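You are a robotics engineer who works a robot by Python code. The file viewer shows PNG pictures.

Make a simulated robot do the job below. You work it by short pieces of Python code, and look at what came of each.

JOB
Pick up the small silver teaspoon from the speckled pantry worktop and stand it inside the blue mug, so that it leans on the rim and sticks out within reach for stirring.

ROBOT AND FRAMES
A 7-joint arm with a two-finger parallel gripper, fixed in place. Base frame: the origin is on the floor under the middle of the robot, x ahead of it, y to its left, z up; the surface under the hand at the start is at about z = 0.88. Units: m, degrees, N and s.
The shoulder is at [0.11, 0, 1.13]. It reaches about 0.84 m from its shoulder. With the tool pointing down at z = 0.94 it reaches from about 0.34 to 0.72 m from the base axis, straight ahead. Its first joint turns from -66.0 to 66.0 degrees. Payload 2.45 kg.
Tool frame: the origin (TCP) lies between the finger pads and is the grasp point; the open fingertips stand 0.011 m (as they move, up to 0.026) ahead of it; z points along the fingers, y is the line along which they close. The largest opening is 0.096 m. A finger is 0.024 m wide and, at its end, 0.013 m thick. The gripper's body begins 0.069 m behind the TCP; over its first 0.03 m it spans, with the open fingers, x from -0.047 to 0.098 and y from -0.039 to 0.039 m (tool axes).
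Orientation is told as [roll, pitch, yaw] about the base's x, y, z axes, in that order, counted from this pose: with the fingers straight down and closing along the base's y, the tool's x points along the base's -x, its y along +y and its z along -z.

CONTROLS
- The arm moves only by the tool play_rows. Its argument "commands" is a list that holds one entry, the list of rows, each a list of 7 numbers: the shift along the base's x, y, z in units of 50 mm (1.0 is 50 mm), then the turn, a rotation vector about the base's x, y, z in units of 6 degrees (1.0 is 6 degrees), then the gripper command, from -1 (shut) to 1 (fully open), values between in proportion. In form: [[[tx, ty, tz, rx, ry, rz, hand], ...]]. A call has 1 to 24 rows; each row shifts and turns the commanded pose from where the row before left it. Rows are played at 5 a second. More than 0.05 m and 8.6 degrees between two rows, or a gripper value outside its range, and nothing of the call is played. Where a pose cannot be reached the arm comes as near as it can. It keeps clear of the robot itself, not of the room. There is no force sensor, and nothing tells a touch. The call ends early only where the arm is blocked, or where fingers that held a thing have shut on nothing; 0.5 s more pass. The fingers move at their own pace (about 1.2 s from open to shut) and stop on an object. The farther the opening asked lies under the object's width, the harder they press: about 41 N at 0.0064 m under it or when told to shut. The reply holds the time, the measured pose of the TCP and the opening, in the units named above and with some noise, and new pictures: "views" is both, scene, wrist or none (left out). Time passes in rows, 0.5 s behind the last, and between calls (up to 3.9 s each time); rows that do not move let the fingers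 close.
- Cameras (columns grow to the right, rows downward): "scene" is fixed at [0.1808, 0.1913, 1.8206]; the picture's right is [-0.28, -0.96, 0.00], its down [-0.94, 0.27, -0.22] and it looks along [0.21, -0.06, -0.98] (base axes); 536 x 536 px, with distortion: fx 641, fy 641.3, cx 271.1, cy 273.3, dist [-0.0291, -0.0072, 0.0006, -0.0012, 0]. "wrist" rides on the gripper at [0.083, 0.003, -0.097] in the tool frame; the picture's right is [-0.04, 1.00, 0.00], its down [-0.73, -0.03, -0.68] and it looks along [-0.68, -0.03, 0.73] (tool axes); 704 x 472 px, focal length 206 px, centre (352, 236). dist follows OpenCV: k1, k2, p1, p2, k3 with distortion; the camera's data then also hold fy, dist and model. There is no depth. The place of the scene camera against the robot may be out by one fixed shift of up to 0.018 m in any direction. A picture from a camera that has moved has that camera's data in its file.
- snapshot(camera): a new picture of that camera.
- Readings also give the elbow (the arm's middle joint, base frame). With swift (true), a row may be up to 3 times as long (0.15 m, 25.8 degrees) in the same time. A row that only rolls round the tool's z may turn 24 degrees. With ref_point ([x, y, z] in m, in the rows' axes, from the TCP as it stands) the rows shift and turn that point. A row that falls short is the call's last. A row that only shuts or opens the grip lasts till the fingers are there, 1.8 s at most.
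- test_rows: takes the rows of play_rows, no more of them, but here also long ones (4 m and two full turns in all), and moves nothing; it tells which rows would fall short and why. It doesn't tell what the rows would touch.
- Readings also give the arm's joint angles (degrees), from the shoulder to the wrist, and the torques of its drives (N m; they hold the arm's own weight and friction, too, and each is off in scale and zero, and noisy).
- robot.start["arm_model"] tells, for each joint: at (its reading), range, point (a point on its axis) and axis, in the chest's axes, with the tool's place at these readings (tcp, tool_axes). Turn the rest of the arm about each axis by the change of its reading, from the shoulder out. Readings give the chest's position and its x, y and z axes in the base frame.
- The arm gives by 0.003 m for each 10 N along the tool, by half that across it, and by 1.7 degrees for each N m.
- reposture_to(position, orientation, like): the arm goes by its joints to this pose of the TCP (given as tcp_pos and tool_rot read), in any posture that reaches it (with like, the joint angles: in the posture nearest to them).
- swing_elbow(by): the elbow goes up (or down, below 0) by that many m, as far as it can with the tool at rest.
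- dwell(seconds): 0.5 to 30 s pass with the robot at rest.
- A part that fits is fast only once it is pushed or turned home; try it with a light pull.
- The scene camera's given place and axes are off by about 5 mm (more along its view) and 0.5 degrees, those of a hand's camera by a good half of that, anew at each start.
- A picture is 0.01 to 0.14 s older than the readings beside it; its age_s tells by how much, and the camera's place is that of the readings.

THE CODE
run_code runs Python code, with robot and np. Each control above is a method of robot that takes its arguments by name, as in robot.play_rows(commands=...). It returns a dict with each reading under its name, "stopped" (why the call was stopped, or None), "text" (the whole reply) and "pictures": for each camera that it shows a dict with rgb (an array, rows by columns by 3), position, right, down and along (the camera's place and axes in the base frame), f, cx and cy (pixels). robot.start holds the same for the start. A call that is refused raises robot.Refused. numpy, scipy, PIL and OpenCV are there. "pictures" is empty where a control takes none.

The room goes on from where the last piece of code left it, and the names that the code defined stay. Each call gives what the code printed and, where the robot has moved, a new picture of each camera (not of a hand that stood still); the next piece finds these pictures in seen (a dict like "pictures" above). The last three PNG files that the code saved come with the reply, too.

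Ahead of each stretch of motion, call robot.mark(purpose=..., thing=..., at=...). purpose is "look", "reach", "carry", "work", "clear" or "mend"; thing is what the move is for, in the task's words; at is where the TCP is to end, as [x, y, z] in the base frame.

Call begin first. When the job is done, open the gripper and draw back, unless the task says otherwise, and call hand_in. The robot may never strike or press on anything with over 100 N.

Request:
begin()

```text
The code runs in /workdir/runs/start0.
time: 0.0
tcp_pos: [0.3612, 0.092, 1.2248]
tool_rot: [0.0, 0.0, 0.0]
gripper_width: 0.0959
joint angles: [-16.4, -10.5, 3.2, 108.0, 0.6, 82.5, 19.5]
joint torques: [0.14, -3.95, -0.27, -5.46, 0.02, 0.01, -0.02]
elbow: [0.0796, -0.0055, 1.4536]
chest position: [0.1114, -0.0002, 1.1302]
chest axes: [[1.0, 0.0, 0.0], [0.0, 1.0, 0.0], [0.0, 0.0, 1.0]]
at 0 s; pictures: scene, wrist
```

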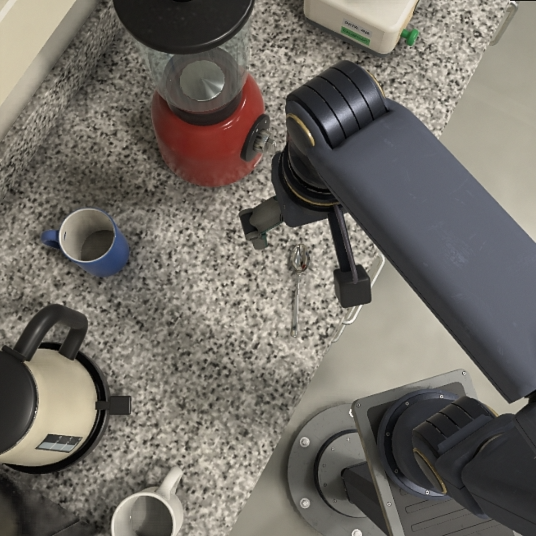

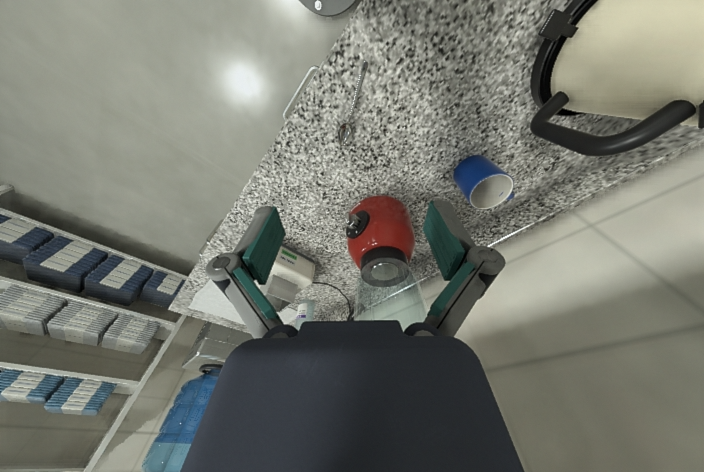

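```python
import cv2, json
from PIL import Image
S=robot.start
print({k:v for k,v in S.items() if k not in('pictures','text')})
for k,p in S['pictures'].items():
    print(k,{a:b for a,b in p.items() if a!='rgb'})
def crop(p,x0,y0,x1,y1,s,name):
    im=Image.fromarray(p['rgb']).crop((x0,y0,x1,y1)).resize(((x1-x0)*s,(y1-y0)*s),Image.BICUBIC); im.save(name)
sc=S['pictures']['scene']; wr=S['pictures']['wrist']
crop(sc,260,230,340,350,8,'a.png')
crop(sc,30,190,150,290,8,'b.png')
crop(wr,310,40,530,220,5,'c.png')
```

```text
{'stopped': None, 'time': 0.0, 'tcp_pos': [0.3612, 0.092, 1.2248], 'tool_rot': [0.0, 0.0, 0.0], 'gripper_width': 0.0959, 'joint angles': [-16.4, -10.5, 3.2, 108.0, 0.6, 82.5, 19.5], 'joint torques': [0.14, -3.95, -0.27, -5.46, 0.02, 0.01, -0.02], 'elbow': [0.0796, -0.0055, 1.4536], 'chest position': [0.1114, -0.0002, 1.1302], 'chest axes': [[1.0, 0.0, 0.0], [0.0, 1.0, 0.0], [0.0, 0.0, 1.0]], 'arm_model': {'at': [-16.36, -10.53, 3.22, 107.96, 0.6, 82.55, 19.45], 'range': [[-64.0, 64.0], [-84.0, 118.0], [-147.0, 147.0], [2.0, 147.0], [-164.0, 164.0], [-115.0, 115.0], [-172.0, 172.0]], 'point': [[0.0, 0.0, -0.116], [0.0, 0.0, 0.0], [-0.017, -0.005, 0.0951], [-0.0308, -0.0074, 0.322], [0.0615, 0.0255, 0.3372], [0.2507, 0.0923, 0.311], [0.2507, 0.0924, 0.246]], 'axis': [[0.0, 0.0, -1.0], [-0.2817, 0.9595, 0.0], [-0.1753, -0.0515, 0.9832], [-0.3343, 0.9424, -0.0103], [0.9349, 0.3303, -0.1297], [-0.3331, 0.9429, 0.0], [0.0, 0.0001, -1.0]], 'slides': [False, False, False, False, False, False, False], 'tcp': [0.2507, 0.0924, 0.0944], 'tool_axes': [[-1.0, 0.0, 0.0], [0.0, 1.0, 0.0001], [0.0, 0.0001, -1.0]]}}
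scene {'position': array([0.1808, 0.1913, 1.8206]), 'right': array([-0.2777, -0.9607,  0.    ]), 'down': array([-0.9367,  0.2708, -0.222 ]), 'along': array([ 0.2132, -0.0616, -0.9751]), 'f': 641.0, 'cx': 271.1, 'cy': 273.3, 'fy': 641.3, 'dist': array([-0.0291, -0.0072,  0.0006, -0.0012,  0.    ]), 'model': 'radial', 'age_s': 0.042}
wrist {'position': array([0.2783, 0.0961, 1.3229]), 'right': array([ 0.0405,  0.9992, -0.0013]), 'down': array([ 0.7336, -0.0288,  0.6789]), 'along': array([ 0.6783, -0.0285, -0.7342]), 'f': 205.5, 'cx': 352.0, 'cy': 236.0, 'age_s': 0.034}
at 0 s; pictures: a.png, b.png, c.png
```

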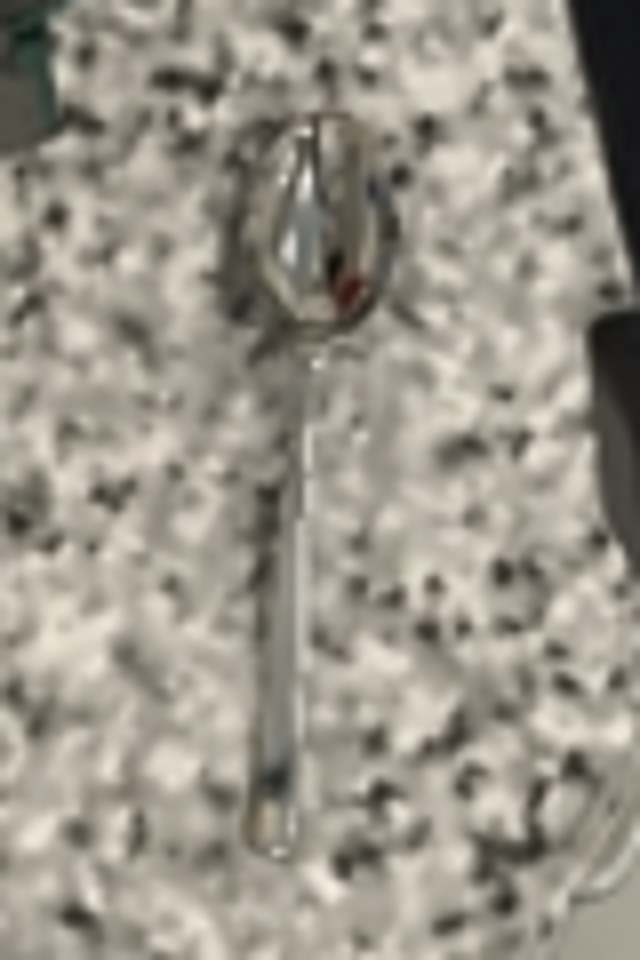

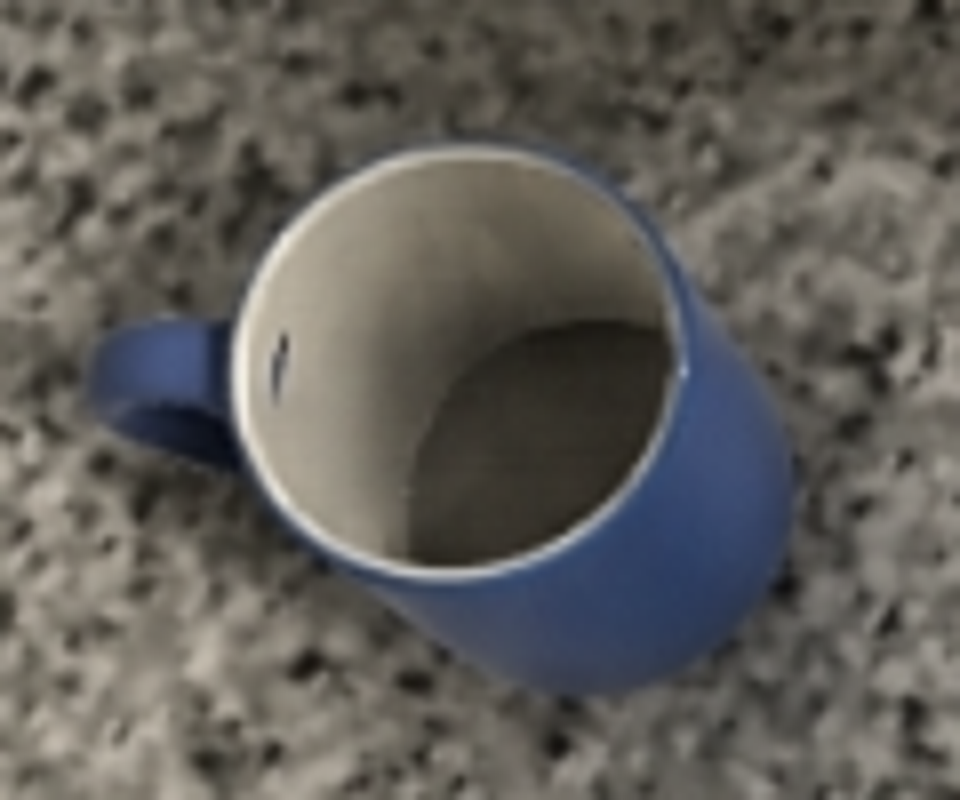

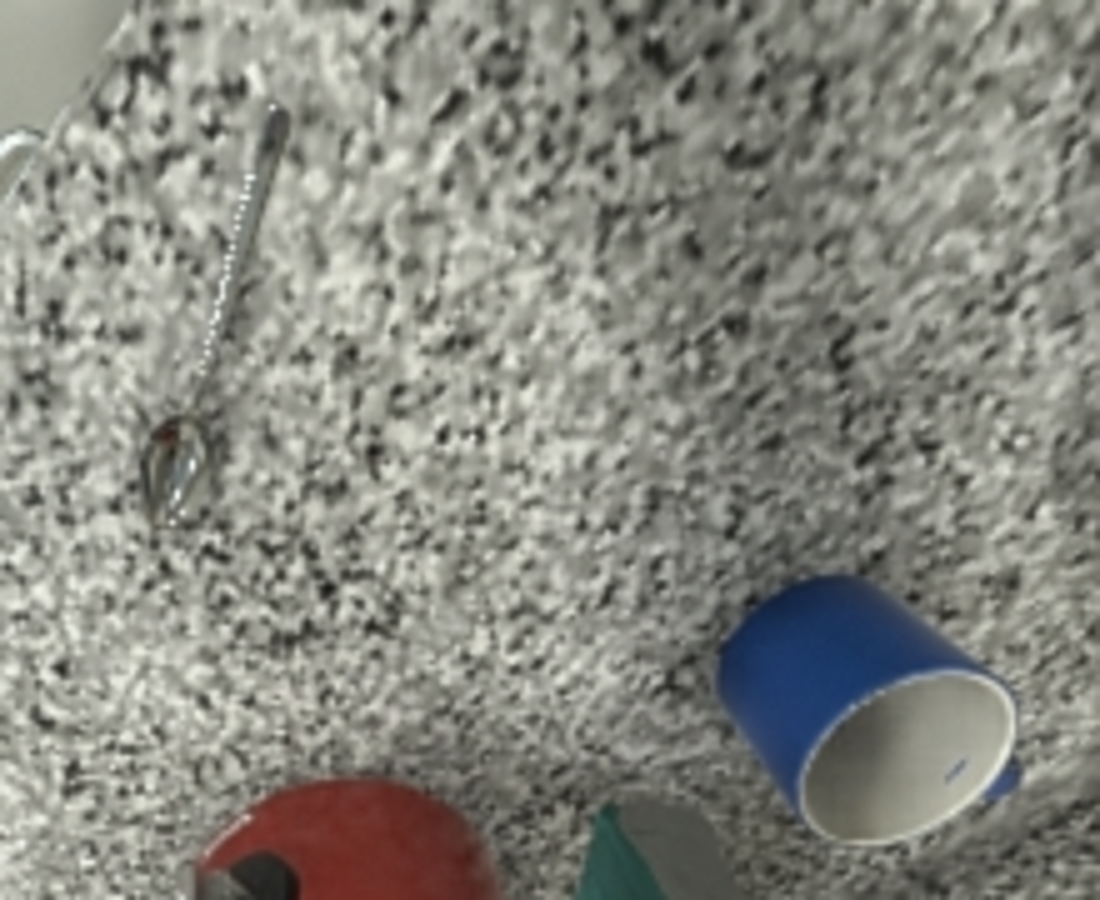

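```python
from scipy.spatial.transform import Rotation as Rot
from scipy.optimize import least_squares
np.set_printoptions(precision=4,suppress=True)
def ray(p,u,v):
    K=np.array([[p['f'],0,p['cx']],[0,p.get('fy',p['f']),p['cy']],[0,0,1.]])
    d=np.array(p.get('dist',np.zeros(5)),float)
    x,y=cv2.undistortPoints(np.array([[[u,v]]],float),K,d)[0,0]
    r=x*np.array(p['right'])+y*np.array(p['down'])+np.array(p['along'])
    return r/np.linalg.norm(r)
def onz(p,u,v,z):
    r=ray(p,u,v);o=np.array(p['position']);return o+r*(z-o[2])/r[2]
def proj(p,P):
    P=np.atleast_2d(P)-np.array(p['position'])
    c=np.stack([P@np.array(p['right']),P@np.array(p['down']),P@np.array(p['along'])],1)
    K=np.array([[p['f'],0,p['cx']],[0,p.get('fy',p['f']),p['cy']],[0,0,1.]])
    return cv2.projectPoints(c,np.zeros(3),np.zeros(3),K,np.array(p.get('dist',np.zeros(5)),float))[0][:,0]
def tri(obs):
    A=np.zeros((3,3));b=np.zeros(3)
    for p,u,v in obs:
        r=ray(p,u,v);M=np.eye(3)-np.outer(r,r);A+=M;b+=M@np.array(p['position'])
    X=np.linalg.solve(A,b)
    return X,[np.linalg.norm(np.cross(X-np.array(p['position']),ray(p,u,v))) for p,u,v in obs]
def cp(x0,y0,s,u,v): return x0+u/s-0.5,y0+v/s-0.5
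for n,a,b in [('tip',(325,112),(165,528)),('neck',(318,338),(187,415)),('end',(272,858),(277,103))]:
    A=cp(260,230,8,*a);B=cp(310,40,5,*b)
    print(n,tri([(sc,*A),(wr,*B)]),onz(sc,*A,.885),onz(wr,*B,.885))
rs=[cp(30,190,8,*q) for q in [(237,380),(275,250),(360,178),(470,149),(560,165),(640,225),(683,340),(665,430),(590,525),(450,577),(340,548),(270,480)]]
rw=[cp(310,40,5,*q) for q in [(801,795),(820,742),(870,698),(940,672),(990,680),(1013,720),(995,775),(940,825),(870,843),(820,830)]]
for z in [.95,.96,.97,.98,.99]:
  for p,r in((sc,rs),(wr,rw)):
    P=np.array([onz(p,*q,z) for q in r])
    f=least_squares(lambda c:np.hypot(P[:,0]-c[0],P[:,1]-c[1])-c[2],[*P.mean(0)[:2],.04]);print(z,f.x,np.abs(f.fun).max())
```

```text
tip (array([0.4136, 0.0762, 0.9146]), [np.float64(0.0056118899950741525), np.float64(0.00561188999507408)]) [0.4176 0.0772 0.885 ] [0.4273 0.0699 0.885 ]
neck (array([0.3929, 0.0824, 0.8316]), [np.float64(0.006374215148699551), np.float64(0.006374215148699506)]) [0.3759 0.091  0.885 ] [0.3857 0.0813 0.885 ]
end (array([0.2992, 0.12  , 0.7684]), [np.float64(0.0016966508060414721), np.float64(0.0016966508060414407)]) [0.2848 0.1271 0.885 ] [0.2959 0.1157 0.885 ]
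0.95 [0.4977 0.3709 0.0393] 0.0005138973464236946
0.95 [0.5112 0.3723 0.0402] 0.0014651433014103987
0.96 [0.4941 0.3688 0.0389] 0.0005079945512179024
0.96 [0.5049 0.3649 0.0391] 0.001425852786394781
0.97 [0.4904 0.3667 0.0384] 0.0005020917560503921
0.97 [0.4987 0.3575 0.038 ] 0.0013865622712954384
0.98 [0.4868 0.3647 0.038 ] 0.0004961889609418832
0.98 [0.4925 0.3501 0.0369] 0.0013472717563955405
0.99 [0.4832 0.3626 0.0375] 0.0004902861656962132
0.99 [0.4862 0.3427 0.0359] 0.001307981241265195
at 0 s; pictures: none, as the robot has not moved
```

```python
R0=np.diag([-1.,1,-1])
def RM(rpy): return Rot.from_euler('xyz',rpy,degrees=True).as_matrix()@R0
def RPY(R): return Rot.from_matrix(R@R0.T).as_euler('xyz',degrees=True)
am=S['arm_model'];chest=np.array(S['chest position'])
def fk(q):
    R=np.eye(3);t=np.zeros(3);pts=[]
    for i in range(7):
        a=np.array(am['axis'][i]);a/=np.linalg.norm(a);p=np.array(am['point'][i])
        pts.append(R@p+t+chest)
        Ri=Rot.from_rotvec(a*np.radians(q[i]-am['at'][i])).as_matrix()
        t=R@(p-Ri@p)+t;R=R@Ri
    return R@np.array(am['tcp'])+t+chest,R@np.array(am['tool_axes']).T,np.array(pts)
rng=np.array(am['range'])
def ik(P,R,q0,w=1e-4):
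    def f(q):
        p,r,_=fk(q);return np.r_[p-P,0.3*Rot.from_matrix(r@R.T).as_rotvec(),w*(q-q0)]
    s=least_squares(f,np.clip(q0,rng[:,0]+.01,rng[:,1]-.01),bounds=(rng[:,0],rng[:,1]));return s.x,np.linalg.norm(s.fun[:6])
def row(P0,Ra,P1,Rb,g):
    return [*((np.array(P1)-P0)/.05),*(Rot.from_matrix(Rb@Ra.T).as_rotvec(degrees=True)/6),g]
cur=[np.array(S['tcp_pos']),RM([0,0,0])]
way=[([.315,.109,.96],[0,0,-20]),([.315,.109,.907],[0,0,-20]),([.33,.13,1.0],[0,5,-25]),([.42,.25,1.09],[0,35,-75]),([.50,.36,1.11],[0,65,-120]),([.505,.37,1.0],[0,62,-120])]
rows=[];a=cur;q=np.array(am['at'])
for P,r in way:
    rows.append([float(x) for x in row(a[0],a[1],P,RM(r),0)]);a=[np.array(P),RM(r)]
    q,e=ik(a[0],a[1],q);print(q.round(0),round(e,4),fk(q)[2][[3,5]].round(2).tolist())
print(robot.test_rows(commands=[rows])['text'])
print('wall base',onz(sc,0,200,.88),onz(sc,110,50,.88))
print('edge',onz(sc,235,520,.88),onz(sc,500,25,.88))
print('blender base',onz(sc,210,130,.88),'lid',tri([(sc,202,80),(wr,384,270)]))
print('kettle handle',tri([(sc,70,315),(wr,540,125)]),tri([(sc,22,350),(wr,685,110)]), 'switch',tri([(sc,120,405),(wr,555,25)]))
crop(wr,190,180,520,350,3,'a.png');crop(sc,220,140,400,320,5,'b.png')
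```

```text
[-28.  11.  -0. 146.   0.  23.  48.] 0.0004 [[0.19, 0.04, 1.44], [0.32, 0.11, 1.18]]
[-28.  24.  -0. 147.   0.   9.  48.] 0.0001 [[0.25, 0.07, 1.41], [0.32, 0.11, 1.12]]
[-27.   8.   1. 137.   6.  38.  47.] 0.0001 [[0.18, 0.03, 1.45], [0.35, 0.12, 1.22]]
[-19.  16.   2. 113.  43.  56.  70.] 0.0001 [[0.22, 0.04, 1.43], [0.45, 0.13, 1.27]]
[-41.  22. -10. 121. 131.  36.  34.] 0.0008 [[0.22, 0.09, 1.42], [0.4, 0.19, 1.2]]
[-44.  39. -12. 119. 143.  46.  22.] 0.0001 [[0.28, 0.15, 1.36], [0.41, 0.2, 1.1]]
every row is in reach
wall base [0.6155 0.5037 0.88  ] [0.8216 0.2816 0.88  ]
edge [0.063  0.2774 0.88  ] [ 0.6886 -0.3535  0.88  ]
blender base [0.6376 0.1602 0.88  ] lid (array([0.6297, 0.1536, 1.0497]), [np.float64(0.004271639838789421), np.float64(0.00427163983878953)])
kettle handle (array([0.3971, 0.4264, 0.9192]), [np.float64(0.00183232184389987), np.float64(0.0018323218439000655)]) (array([0.3406, 0.4509, 1.0682]), [np.float64(0.0026514535562419104), np.float64(0.0026514535562419768)]) switch (array([0.2636, 0.394 , 0.889 ]), [np.float64(0.004324557054264128), np.float64(0.004324557054264084)])
at 0 s; pictures: scene, wrist, a.png, b.png
```

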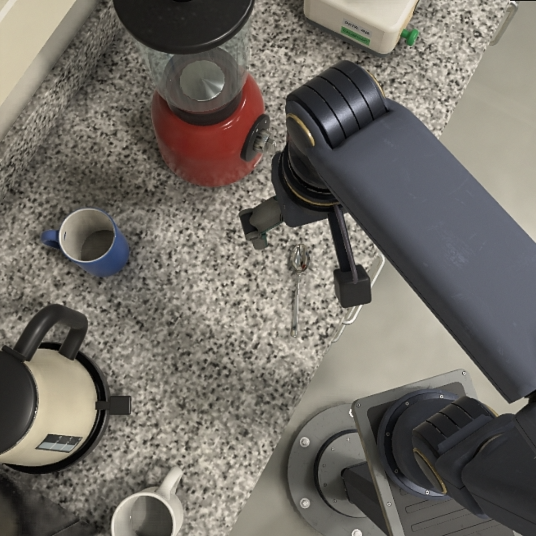

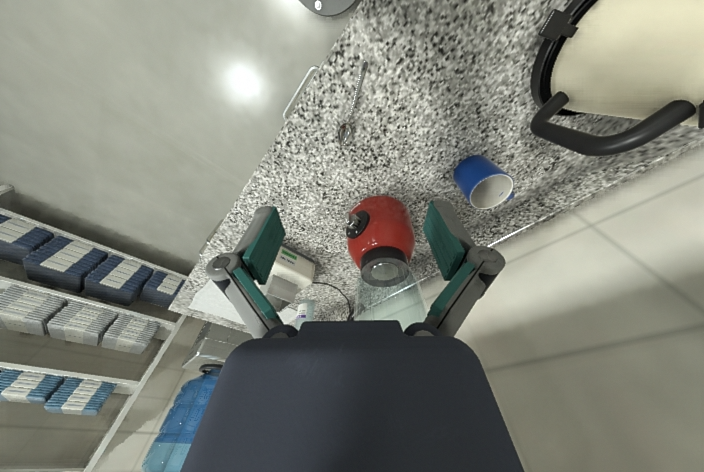

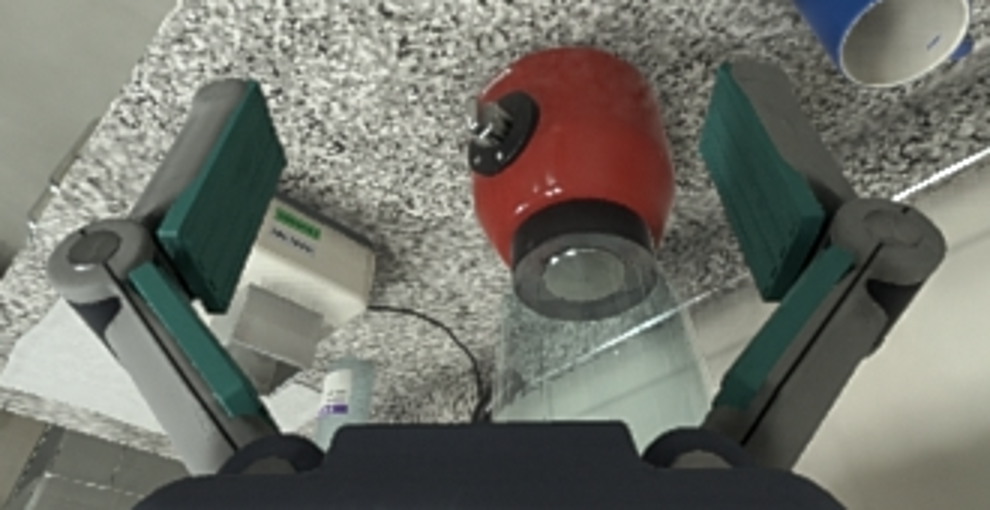

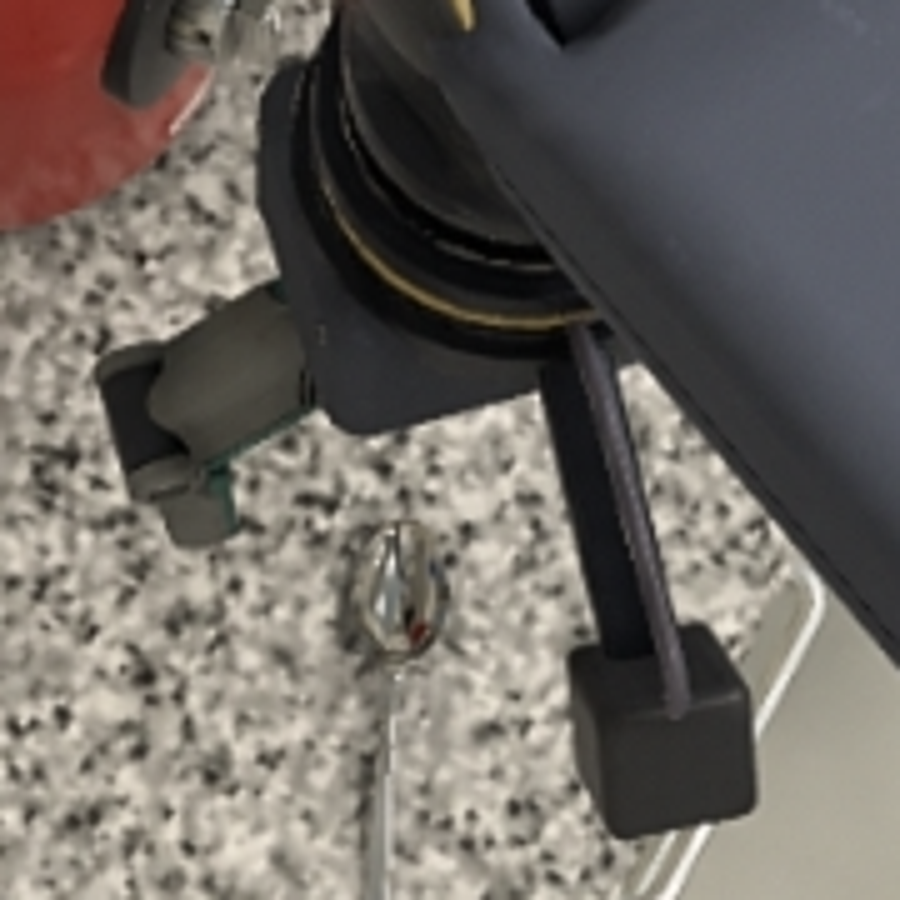

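```python
def gcmd(w): return float(np.clip(w/0.096*2-1,-1,1))
cmd={'P':np.array([0.3618,0.0921,1.2247]),'R':RM([0,0,0]),'g':1.0}
log=[]
def ease(n):
    t=np.arange(1,n+1)/n; return 0.5*t+0.5*(3*t*t-2*t**3)
def seg(P,R,g,n,a=None):
    a=a or cmd;rv=Rot.from_matrix(R@a['R'].T).as_rotvec()
    return [(a['P']+s*(np.array(P)-a['P']),Rot.from_rotvec(s*rv).as_matrix()@a['R'],a['g']+s*(g-a['g'])) for s in ease(n)]
def mkrows(poses):
    P,R=cmd['P'],cmd['R'];rows=[]
    for p,r,g in poses:
        rows.append([float(x) for x in row(P,R,p,r,g)]);P,R=np.array(p),r
    return rows
def play(poses,views='both'):
    r=robot.play_rows(commands=[mkrows(poses)],views=views)
    cmd.update(P=np.array(poses[-1][0]),R=poses[-1][1],g=poses[-1][2]);log.append(r)
    print(r['text']);print('stopped',r['stopped']);return r
T=[.316,.109,.965]
robot.mark(purpose='reach',thing='small silver teaspoon',at=T)
r1=play(seg(T,RM([0,0,-20]),gcmd(.034),8))
w1=r1['pictures']['wrist']
crop(w1,250,80,460,330,4,'a.png')
```

```text
time: 2.1
tcp_pos: [0.3132, 0.1103, 0.9651]
tool_rot: [-0.1, 0.1, -20.2]
gripper_width: 0.0339
joint angles: [-19.8, 10.1, 9.3, 145.7, -4.0, 24.5, 52.7]
joint torques: [0.58, -5.47, 0.19, -2.75, 0.1, 0.1, -0.06]
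elbow: [0.1861, 0.0325, 1.4477]
joints allow a turn about the tool's z of: [140.0, -290.0]
chest position: [0.1114, -0.0002, 1.1302]
chest axes: [[1.0, 0.0, 0.0], [0.0, 1.0, 0.0], [0.0, 0.0, 1.0]]
stopped None
at 2 s; pictures: scene, wrist, a.png
```

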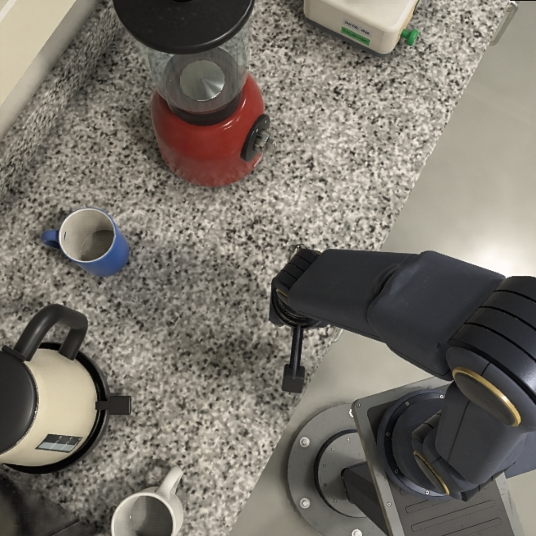

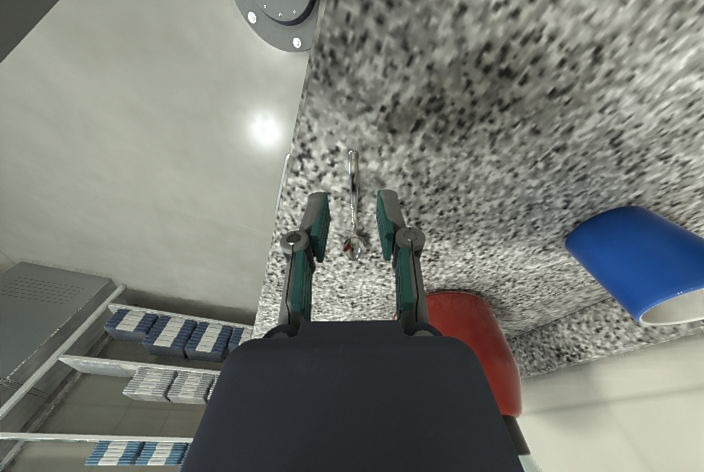

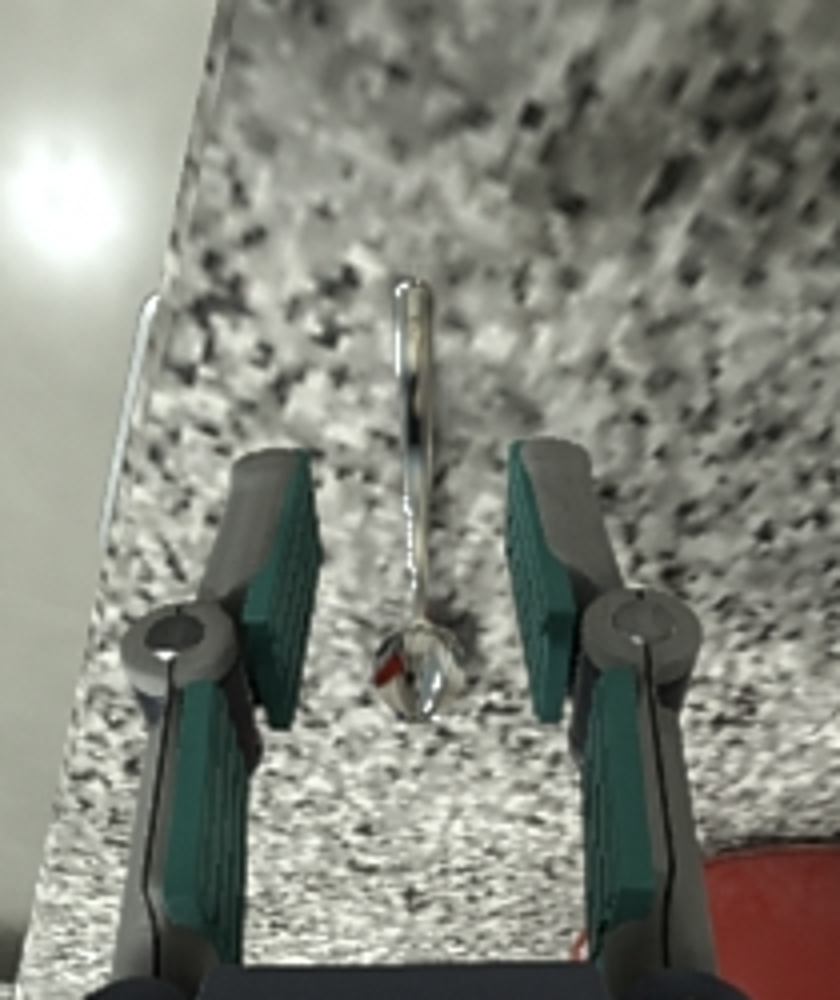

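```python
snaps=[robot.snapshot(camera='wrist') for i in range(4)]
for s in snaps: print(s.get('tcp_pos'),s.get('tool_rot'),s['pictures']['wrist']['position'],s['pictures']['wrist']['along'],s.get('time'))
print(w1['position'],seen['wrist']['position'])
def avgpic(ps):
    o=dict(ps[0])
    for k in('position','right','down','along'): o[k]=np.mean([p[k] for p in ps],0)
    o['rgb']=np.mean([p['rgb'] for p in ps],0).astype(np.uint8);return o
w1=avgpic([s['pictures']['wrist'] for s in snaps]);sc1=seen['scene']
X0,Y0,NX,NY,RES=.15,-.1,450,550,.001
def ortho(p,z):
    xs,ys=np.meshgrid(X0+RES*np.arange(NX),Y0+RES*np.arange(NY))
    uv=proj(p,np.c_[xs.ravel(),ys.ravel(),np.full(xs.size,z)]).reshape(NY,NX,2).astype(np.float32)
    return cv2.remap(p['rgb'],uv[...,0],uv[...,1],cv2.INTER_CUBIC)
def match(pa,pb,z=.88,h=18,sr=22,th=.7):
    A,B=[cv2.GaussianBlur(cv2.cvtColor(ortho(p,z),cv2.COLOR_RGB2GRAY).astype(np.float32),(0,0),1.3) for p in(pa,pb)]
    A=A-cv2.GaussianBlur(A,(0,0),7);B=B-cv2.GaussianBlur(B,(0,0),7);out=[]
    for y in range(h+sr,NY-h-sr,20):
        for x in range(h+sr,NX-h-sr,20):
            X,Y=X0+RES*x,Y0+RES*y
            if X+Y<.385: continue
            t=A[y-h:y+h+1,x-h:x+h+1]
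            if t.std()<6: continue
            m=cv2.matchTemplate(B[y-h-sr:y+h+sr+1,x-h-sr:x+h+sr+1],t,cv2.TM_CCOEFF_NORMED)
            j,i=np.unravel_index(m.argmax(),m.shape)
            if m.max()<th or min(i,j)==0 or max(i,j)==2*sr: continue
            di=.5*(m[j,i-1]-m[j,i+1])/(m[j,i-1]-2*m[j,i]+m[j,i+1]);dj=.5*(m[j-1,i]-m[j+1,i])/(m[j-1,i]-2*m[j,i]+m[j+1,i])
            out.append([*proj(pa,[X,Y,z])[0],*proj(pb,[X+RES*(i+di-sr),Y+RES*(j+dj-sr),z])[0]])
    return np.array(out)
m01=match(wr,w1);print(len(m01))
def res(x): return np.concatenate([(onz(wr,*m[:2],x[0])-onz(w1,*m[2:],x[0]))[:2]+x[1:3] for m in m01])
f=least_squares(res,[.88,0,0],loss='soft_l1',f_scale=.0005);print(f.x,np.median(np.abs(f.fun)))
Image.fromarray(np.hstack([ortho(p,.88) for p in(sc,wr,w1)])).save('a.png')
crop(w1,325,140,385,270,8,'b.png')
for n,a,b in [('tip',(420,722),(165,528)),('neck',(417,622),(187,415)),('end',(412,279),(277,103))]:
    A=cp(250,80,4,*a);B=cp(310,40,5,*b)
    print(n,tri([(r1['pictures']['wrist'],*A),(wr,*B)]),onz(r1['pictures']['wrist'],*A,.885))
```

```text
None None [0.2358 0.143  1.0634] [ 0.6267 -0.2592 -0.7349] None
None None [0.2358 0.143  1.0634] [ 0.6267 -0.2592 -0.7349] None
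None None [0.2358 0.143  1.0634] [ 0.6267 -0.2592 -0.7349] None
None None [0.2358 0.143  1.0634] [ 0.6267 -0.2592 -0.7349] None
[0.2358 0.143  1.0634] [0.2358 0.143  1.0634]
217
[0.8775 0.0004 0.0008] 0.00028671005673558576
tip (array([0.4255, 0.0692, 0.8889]), [np.float64(0.0009865341916273024), np.float64(0.000986534191627373)]) [0.4292 0.0667 0.885 ]
neck (array([0.3859, 0.0822, 0.886 ]), [np.float64(0.000893685504651138), np.float64(0.0008936855046511339)]) [0.3872 0.0826 0.885 ]
end (array([0.2967, 0.1169, 0.8789]), [np.float64(0.0010515113937298525), np.float64(0.0010515113937298523)]) [0.2953 0.1186 0.885 ]
at 2 s; pictures: a.png, b.png
```

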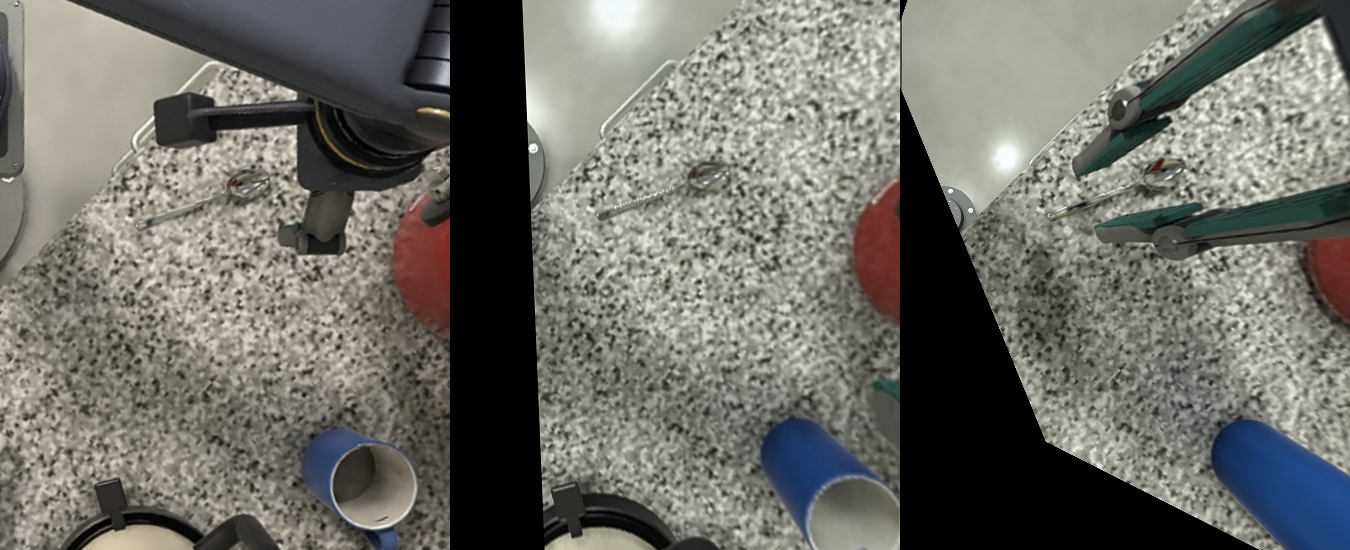

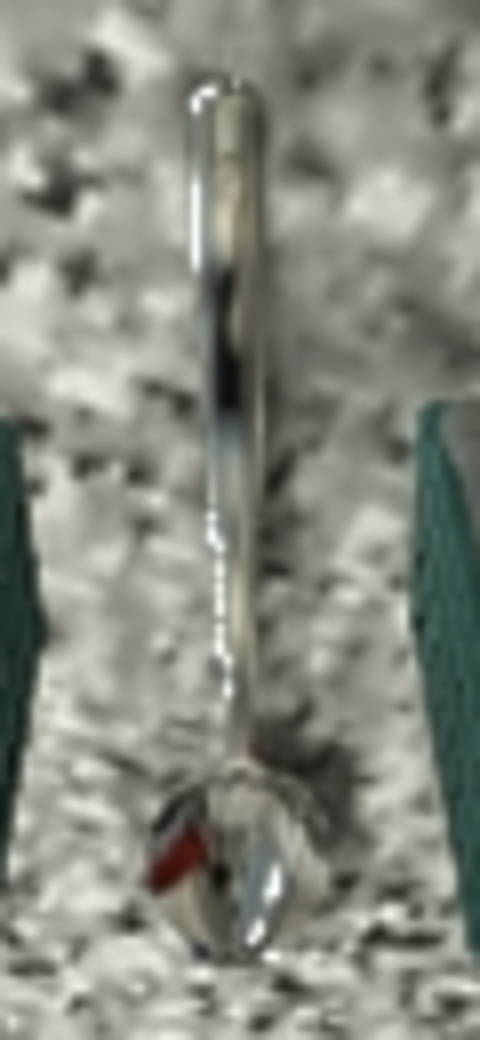

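```python
crop(w1,300,180,410,270,10,'a.png')
crop(wr,245,195,300,290,10,'b.png');crop(wr,415,190,470,285,10,'c.png')
def pair(p,P,R,a,b,w):
    o=R.T@(np.array(p['position'])-P);ra=R.T@ray(p,*a);rb=R.T@ray(p,*b)
    t=np.linalg.lstsq(np.c_[-ra,rb],np.array([0,w,0]),rcond=None)[0]
    return o+t[0]*ra,o+t[1]*rb
P1=np.array(r1['tcp_pos']);Rr1=RM(r1['tool_rot'])
print(Rr1.T@(w1['position']-P1))
print(pair(w1,P1,Rr1,cp(250,80,4,310,451),cp(250,80,4,511,443),.0339))
print(pair(w1,P1,Rr1,cp(250,80,4,323,555),cp(250,80,4,505,548),.0339))
print(pair(wr,np.array(S['tcp_pos']),R0,cp(190,180,3,256,82),cp(190,180,3,724,64),.0959))
print(pair(wr,np.array(S['tcp_pos']),R0,cp(190,180,3,287,160),cp(190,180,3,699,146),.0959))
print(fk(r1['joint angles'])[0])
```

```text
[ 0.0841  0.0038 -0.0982]
(array([ 0.0121, -0.0159,  0.0239]), array([0.0123, 0.018 , 0.024 ]))
(array([-0.0097, -0.016 ,  0.0234]), array([-0.0095,  0.0179,  0.0236]))
(array([ 0.0116, -0.0469,  0.0078]), array([0.012 , 0.049 , 0.0081]))
(array([-0.0118, -0.047 ,  0.0096]), array([-0.0114,  0.0489,  0.0099]))
[0.314  0.1101 0.9666]
at 2 s; pictures: a.png, b.png, c.png
```

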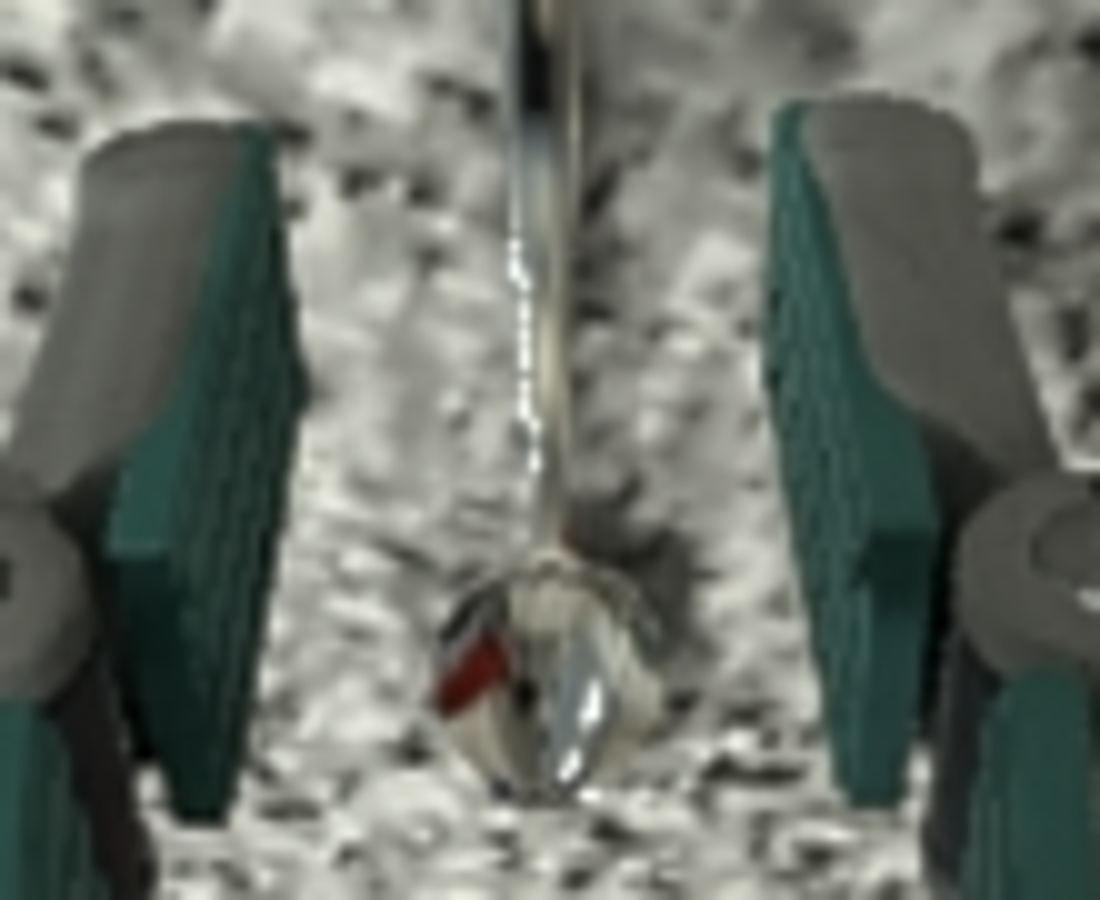

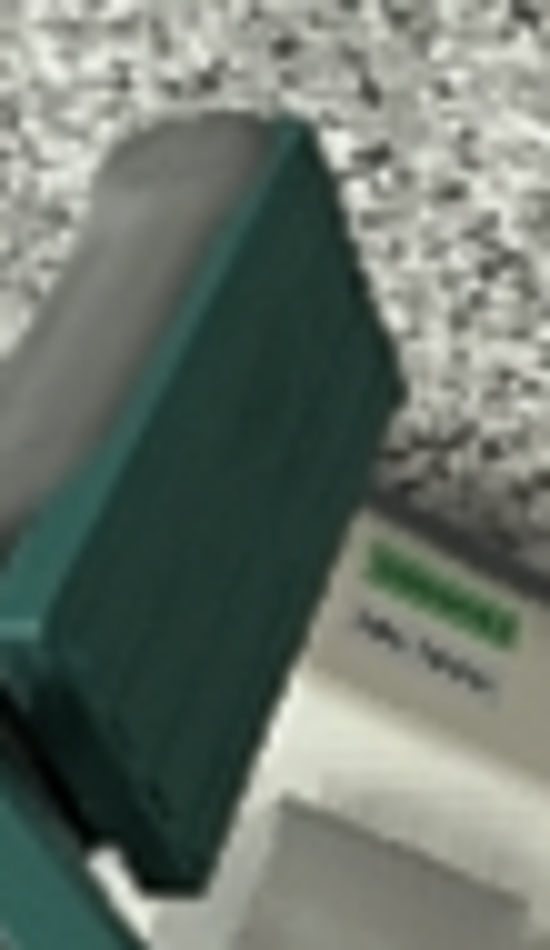

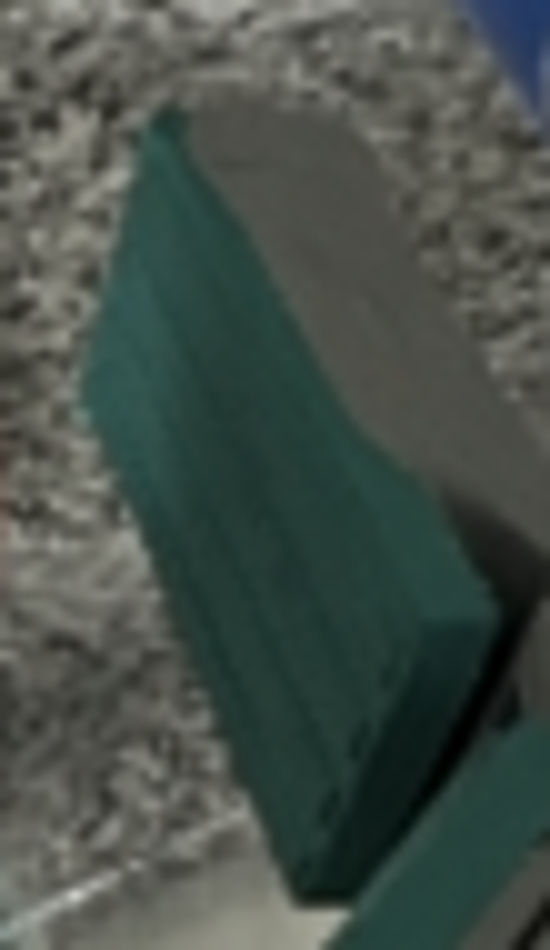

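```python
E=onz(w1,*cp(325,140,8,224,78),.8795);Tp=onz(w1,*cp(325,140,8,240,962),.888);print(E,Tp,np.degrees(np.arctan2(*(Tp-E)[1::-1])),np.linalg.norm(Tp-E))
cmd['P']=np.array([.3134,.1102,.9651])
T=[.3148,.1098,.9065]
robot.mark(purpose='reach',thing='small silver teaspoon',at=T)
r2=play(seg(T,RM([0,0,-20.8]),gcmd(.026),4))
w2=r2['pictures']['wrist']
crop(w2,295,160,415,330,6,'a.png')
```

```text
[0.2971 0.1178 0.8795] [0.4255 0.0682 0.888 ] -21.140775557560552 0.13790453682641077
time: 3.4
tcp_pos: [0.3161, 0.1104, 0.9066]
tool_rot: [-0.2, -0.1, -20.6]
gripper_width: 0.026
joint angles: [-25.5, 24.4, 3.0, 146.5, -9.5, 9.3, 58.2]
joint torques: [0.59, -6.82, 0.17, -1.41, 0.05, 0.09, -0.06]
elbow: [0.2546, 0.0732, 1.4115]
joints allow a turn about the tool's z of: [180.0, -290.0]
chest position: [0.1114, -0.0002, 1.1302]
chest axes: [[1.0, 0.0, 0.0], [0.0, 1.0, 0.0], [0.0, 0.0, 1.0]]
stopped None
at 3 s; pictures: scene, wrist, a.png
```

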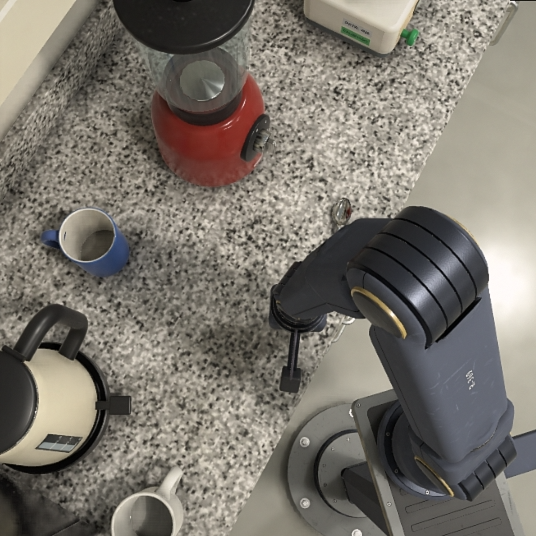

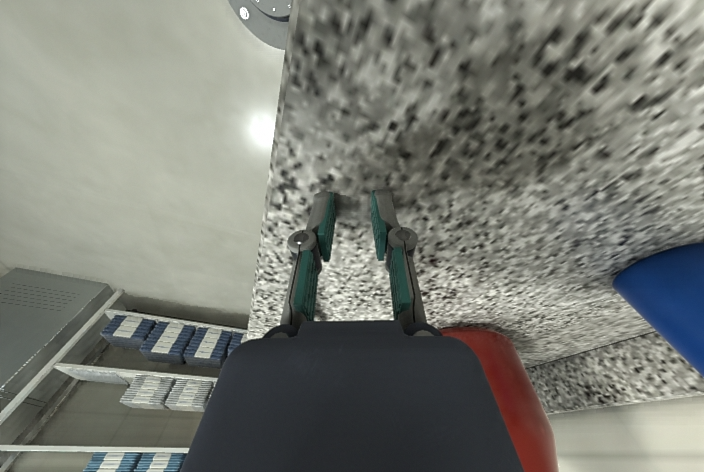

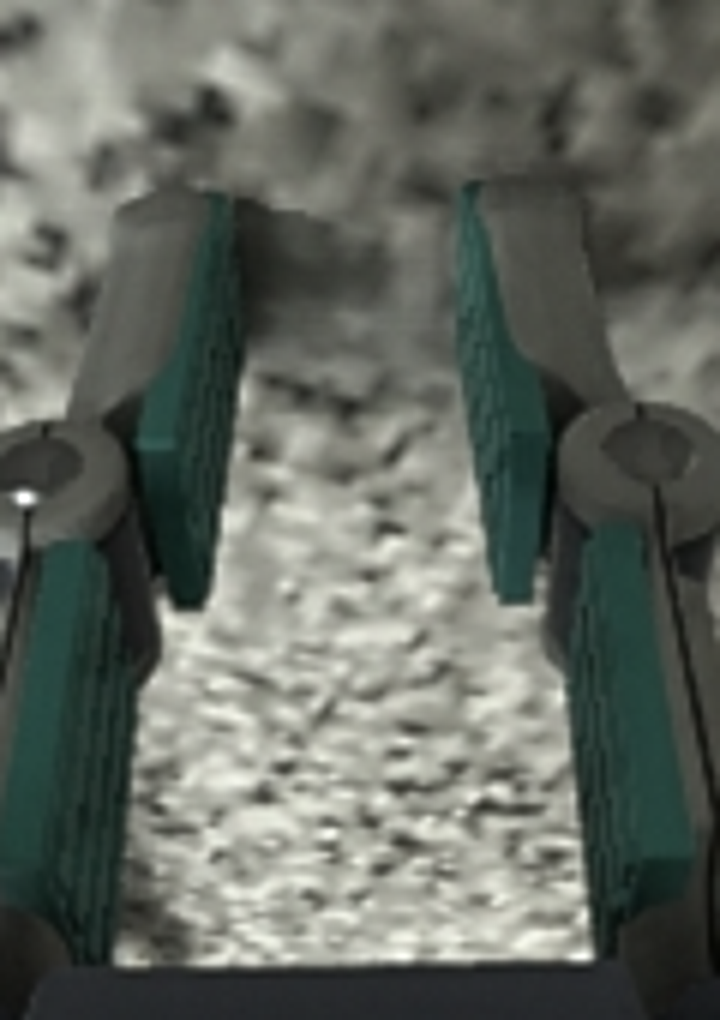

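```python
s2=robot.snapshot(camera='scene')['pictures']['scene'];w2b=robot.snapshot(camera='wrist')['pictures']['wrist']
Image.fromarray(np.hstack([p['rgb'][170:270,300:400] for p in (r2['pictures']['scene'],s2)])).resize((1400,700),Image.BICUBIC).save('a.png')
crop(w2b,230,200,370,345,7,'b.png')
B=onz(s2,342,211,.885)+[.009,-.009,0];print(B,proj(w2b,B))
```

```text
[ 0.4582 -0.0084  0.885 ] [[310.755 321.904]]
at 3 s; pictures: a.png, b.png
```

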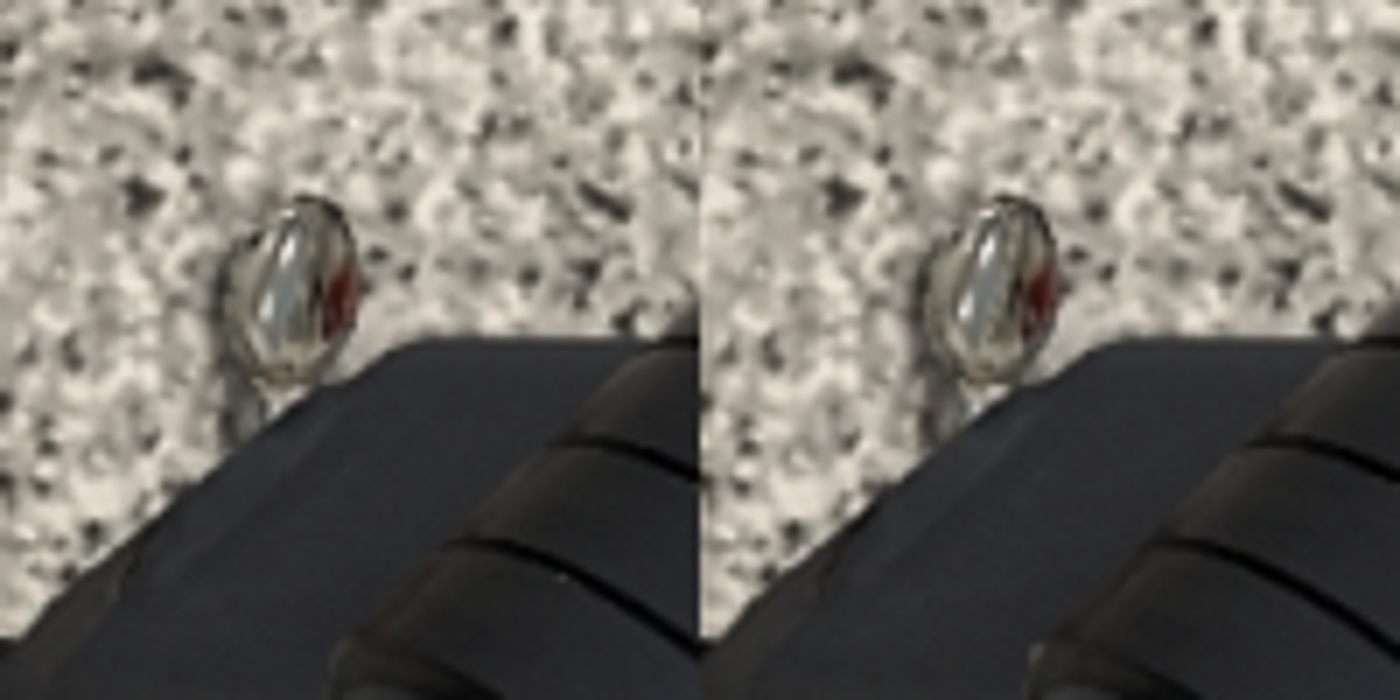

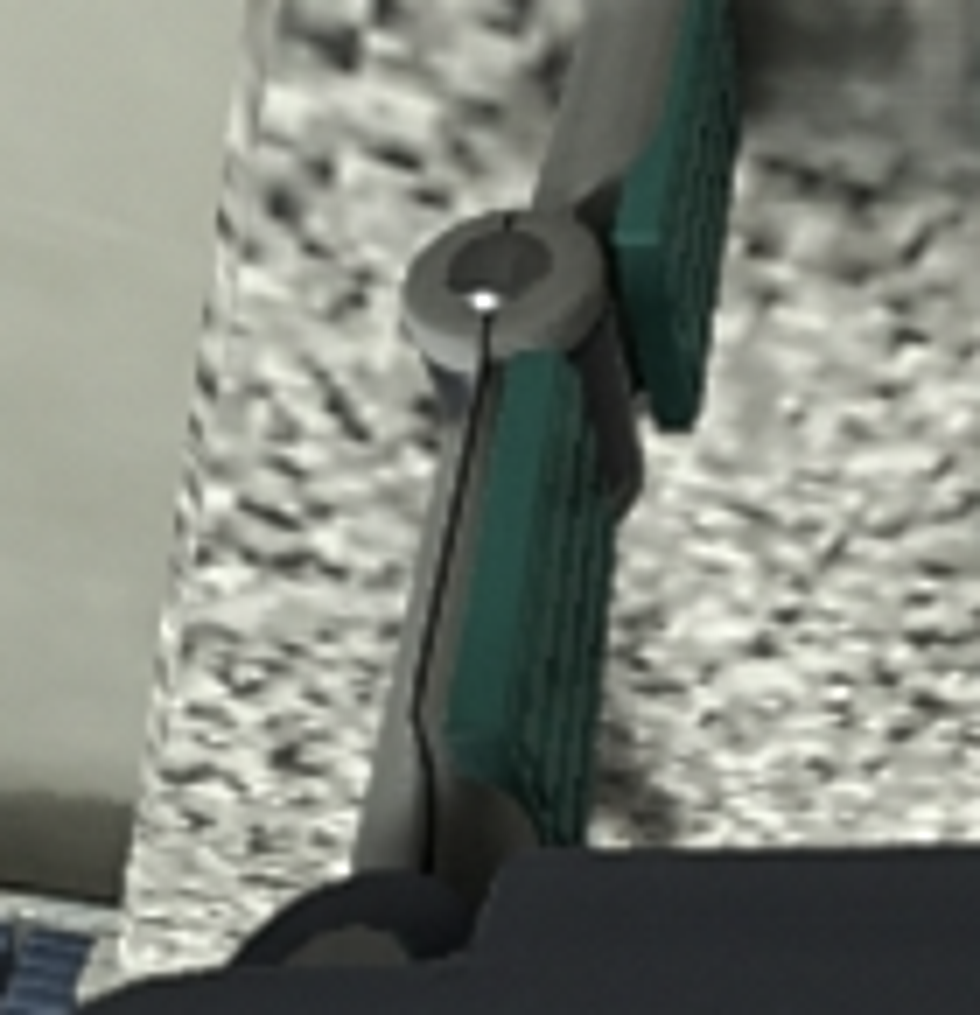

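```python
m12=match(w1,w2b,.878);print(len(m12))
def res(x): return np.concatenate([(onz(w1,*m[:2],x[0])-onz(w2b,*m[2:],x[0]))[:2]+x[1:3] for m in m12])
f=least_squares(res,[.88,0,0],loss='soft_l1',f_scale=.0005);print(f.x,np.median(np.abs(f.fun)))
ZT=.8778
ms=match(sc,wr,ZT);print(len(ms))
PW=np.array([onz(wr,*m[2:],ZT) for m in ms])
def adj(p,x):
    o=dict(p);Rr=Rot.from_rotvec(x[3:6]).as_matrix();o['position']=p['position']+x[:3]
    for k in('right','down','along'):o[k]=Rr@p[k]
    return o
f=least_squares(lambda x:np.r_[(proj(adj(sc,x),PW)-ms[:,:2]).ravel(),x[:3]/.015,x[3:]/.008],np.zeros(6),loss='soft_l1',f_scale=.5);XS=f.x;print(XS,np.median(np.abs(f.fun)))
c0=adj(sc,XS);c2=adj(s2,XS)
t0=onz(c0,*cp(260,230,8,325,112),.888);n0=onz(c0,*cp(260,230,8,318,338),.886);print(t0,n0,onz(c0,*cp(260,230,8,272,858),.8795))
t2=onz(c2,*cp(300,170,7,312,195),.888);n2=onz(c2,*cp(300,170,7,277,400),.886);d=(t2-n2)[:2];d/=np.linalg.norm(d)
print(t2,n2,np.degrees(np.arctan2(d[1],d[0])),t2[:2]-.138*d,t2[:2]-.118*d,proj(w2b,[*(t2[:2]-.138*d),.88]))
```

```text
178
[ 0.8786 -0.0007 -0.0015] 0.0002625876507140279
246
[ 0.0235 -0.0067 -0.0061 -0.0042  0.0128  0.0016] 0.07756381314037242
[0.4265 0.0684 0.888 ] [0.3858 0.0817 0.886 ] [0.2962 0.1168 0.8795]
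[ 0.4777 -0.0167  0.888 ] [0.4361 0.0041 0.886 ] -26.51538781988691 [0.3542 0.0449] [0.3721 0.036 ] [[303.7659 259.9408]]
at 3 s; pictures: none, as the robot has not moved
```

```python
cmd['P']=np.array([.3155,.1102,.9065])
T=[.371,.0365,.94]
robot.mark(purpose='mend',thing='small silver teaspoon',at=T)
g=gcmd(.026)
r3=play([([.319,.105,.926],RM([0,0,-21.5]),g),([.336,.083,.941],RM([0,0,-23.5]),g),([.358,.054,.943],RM([0,0,-25.7]),g),(T,RM([0,0,-27]),g)])
w3=seen['wrist'] if False else robot.snapshot(camera='wrist')['pictures']['wrist']
crop(w3,305,150,405,310,6,'a.png')
```

```text
time: 4.7
tcp_pos: [0.3728, 0.0347, 0.9395]
tool_rot: [0.1, 0.3, -26.7]
gripper_width: 0.026
joint angles: [-1.5, 19.7, 6.3, 139.9, -5.3, 20.8, 39.1]
joint torques: [-0.27, -6.57, -0.25, -2.61, -0.06, -0.05, 0.03]
elbow: [0.2455, 0.0089, 1.4246]
joints allow a turn about the tool's z of: [190.0, -270.0]
chest position: [0.1114, -0.0002, 1.1302]
chest axes: [[1.0, 0.0, 0.0], [0.0, 1.0, 0.0], [0.0, 0.0, 1.0]]
stopped None
at 5 s; pictures: scene, wrist, a.png
```

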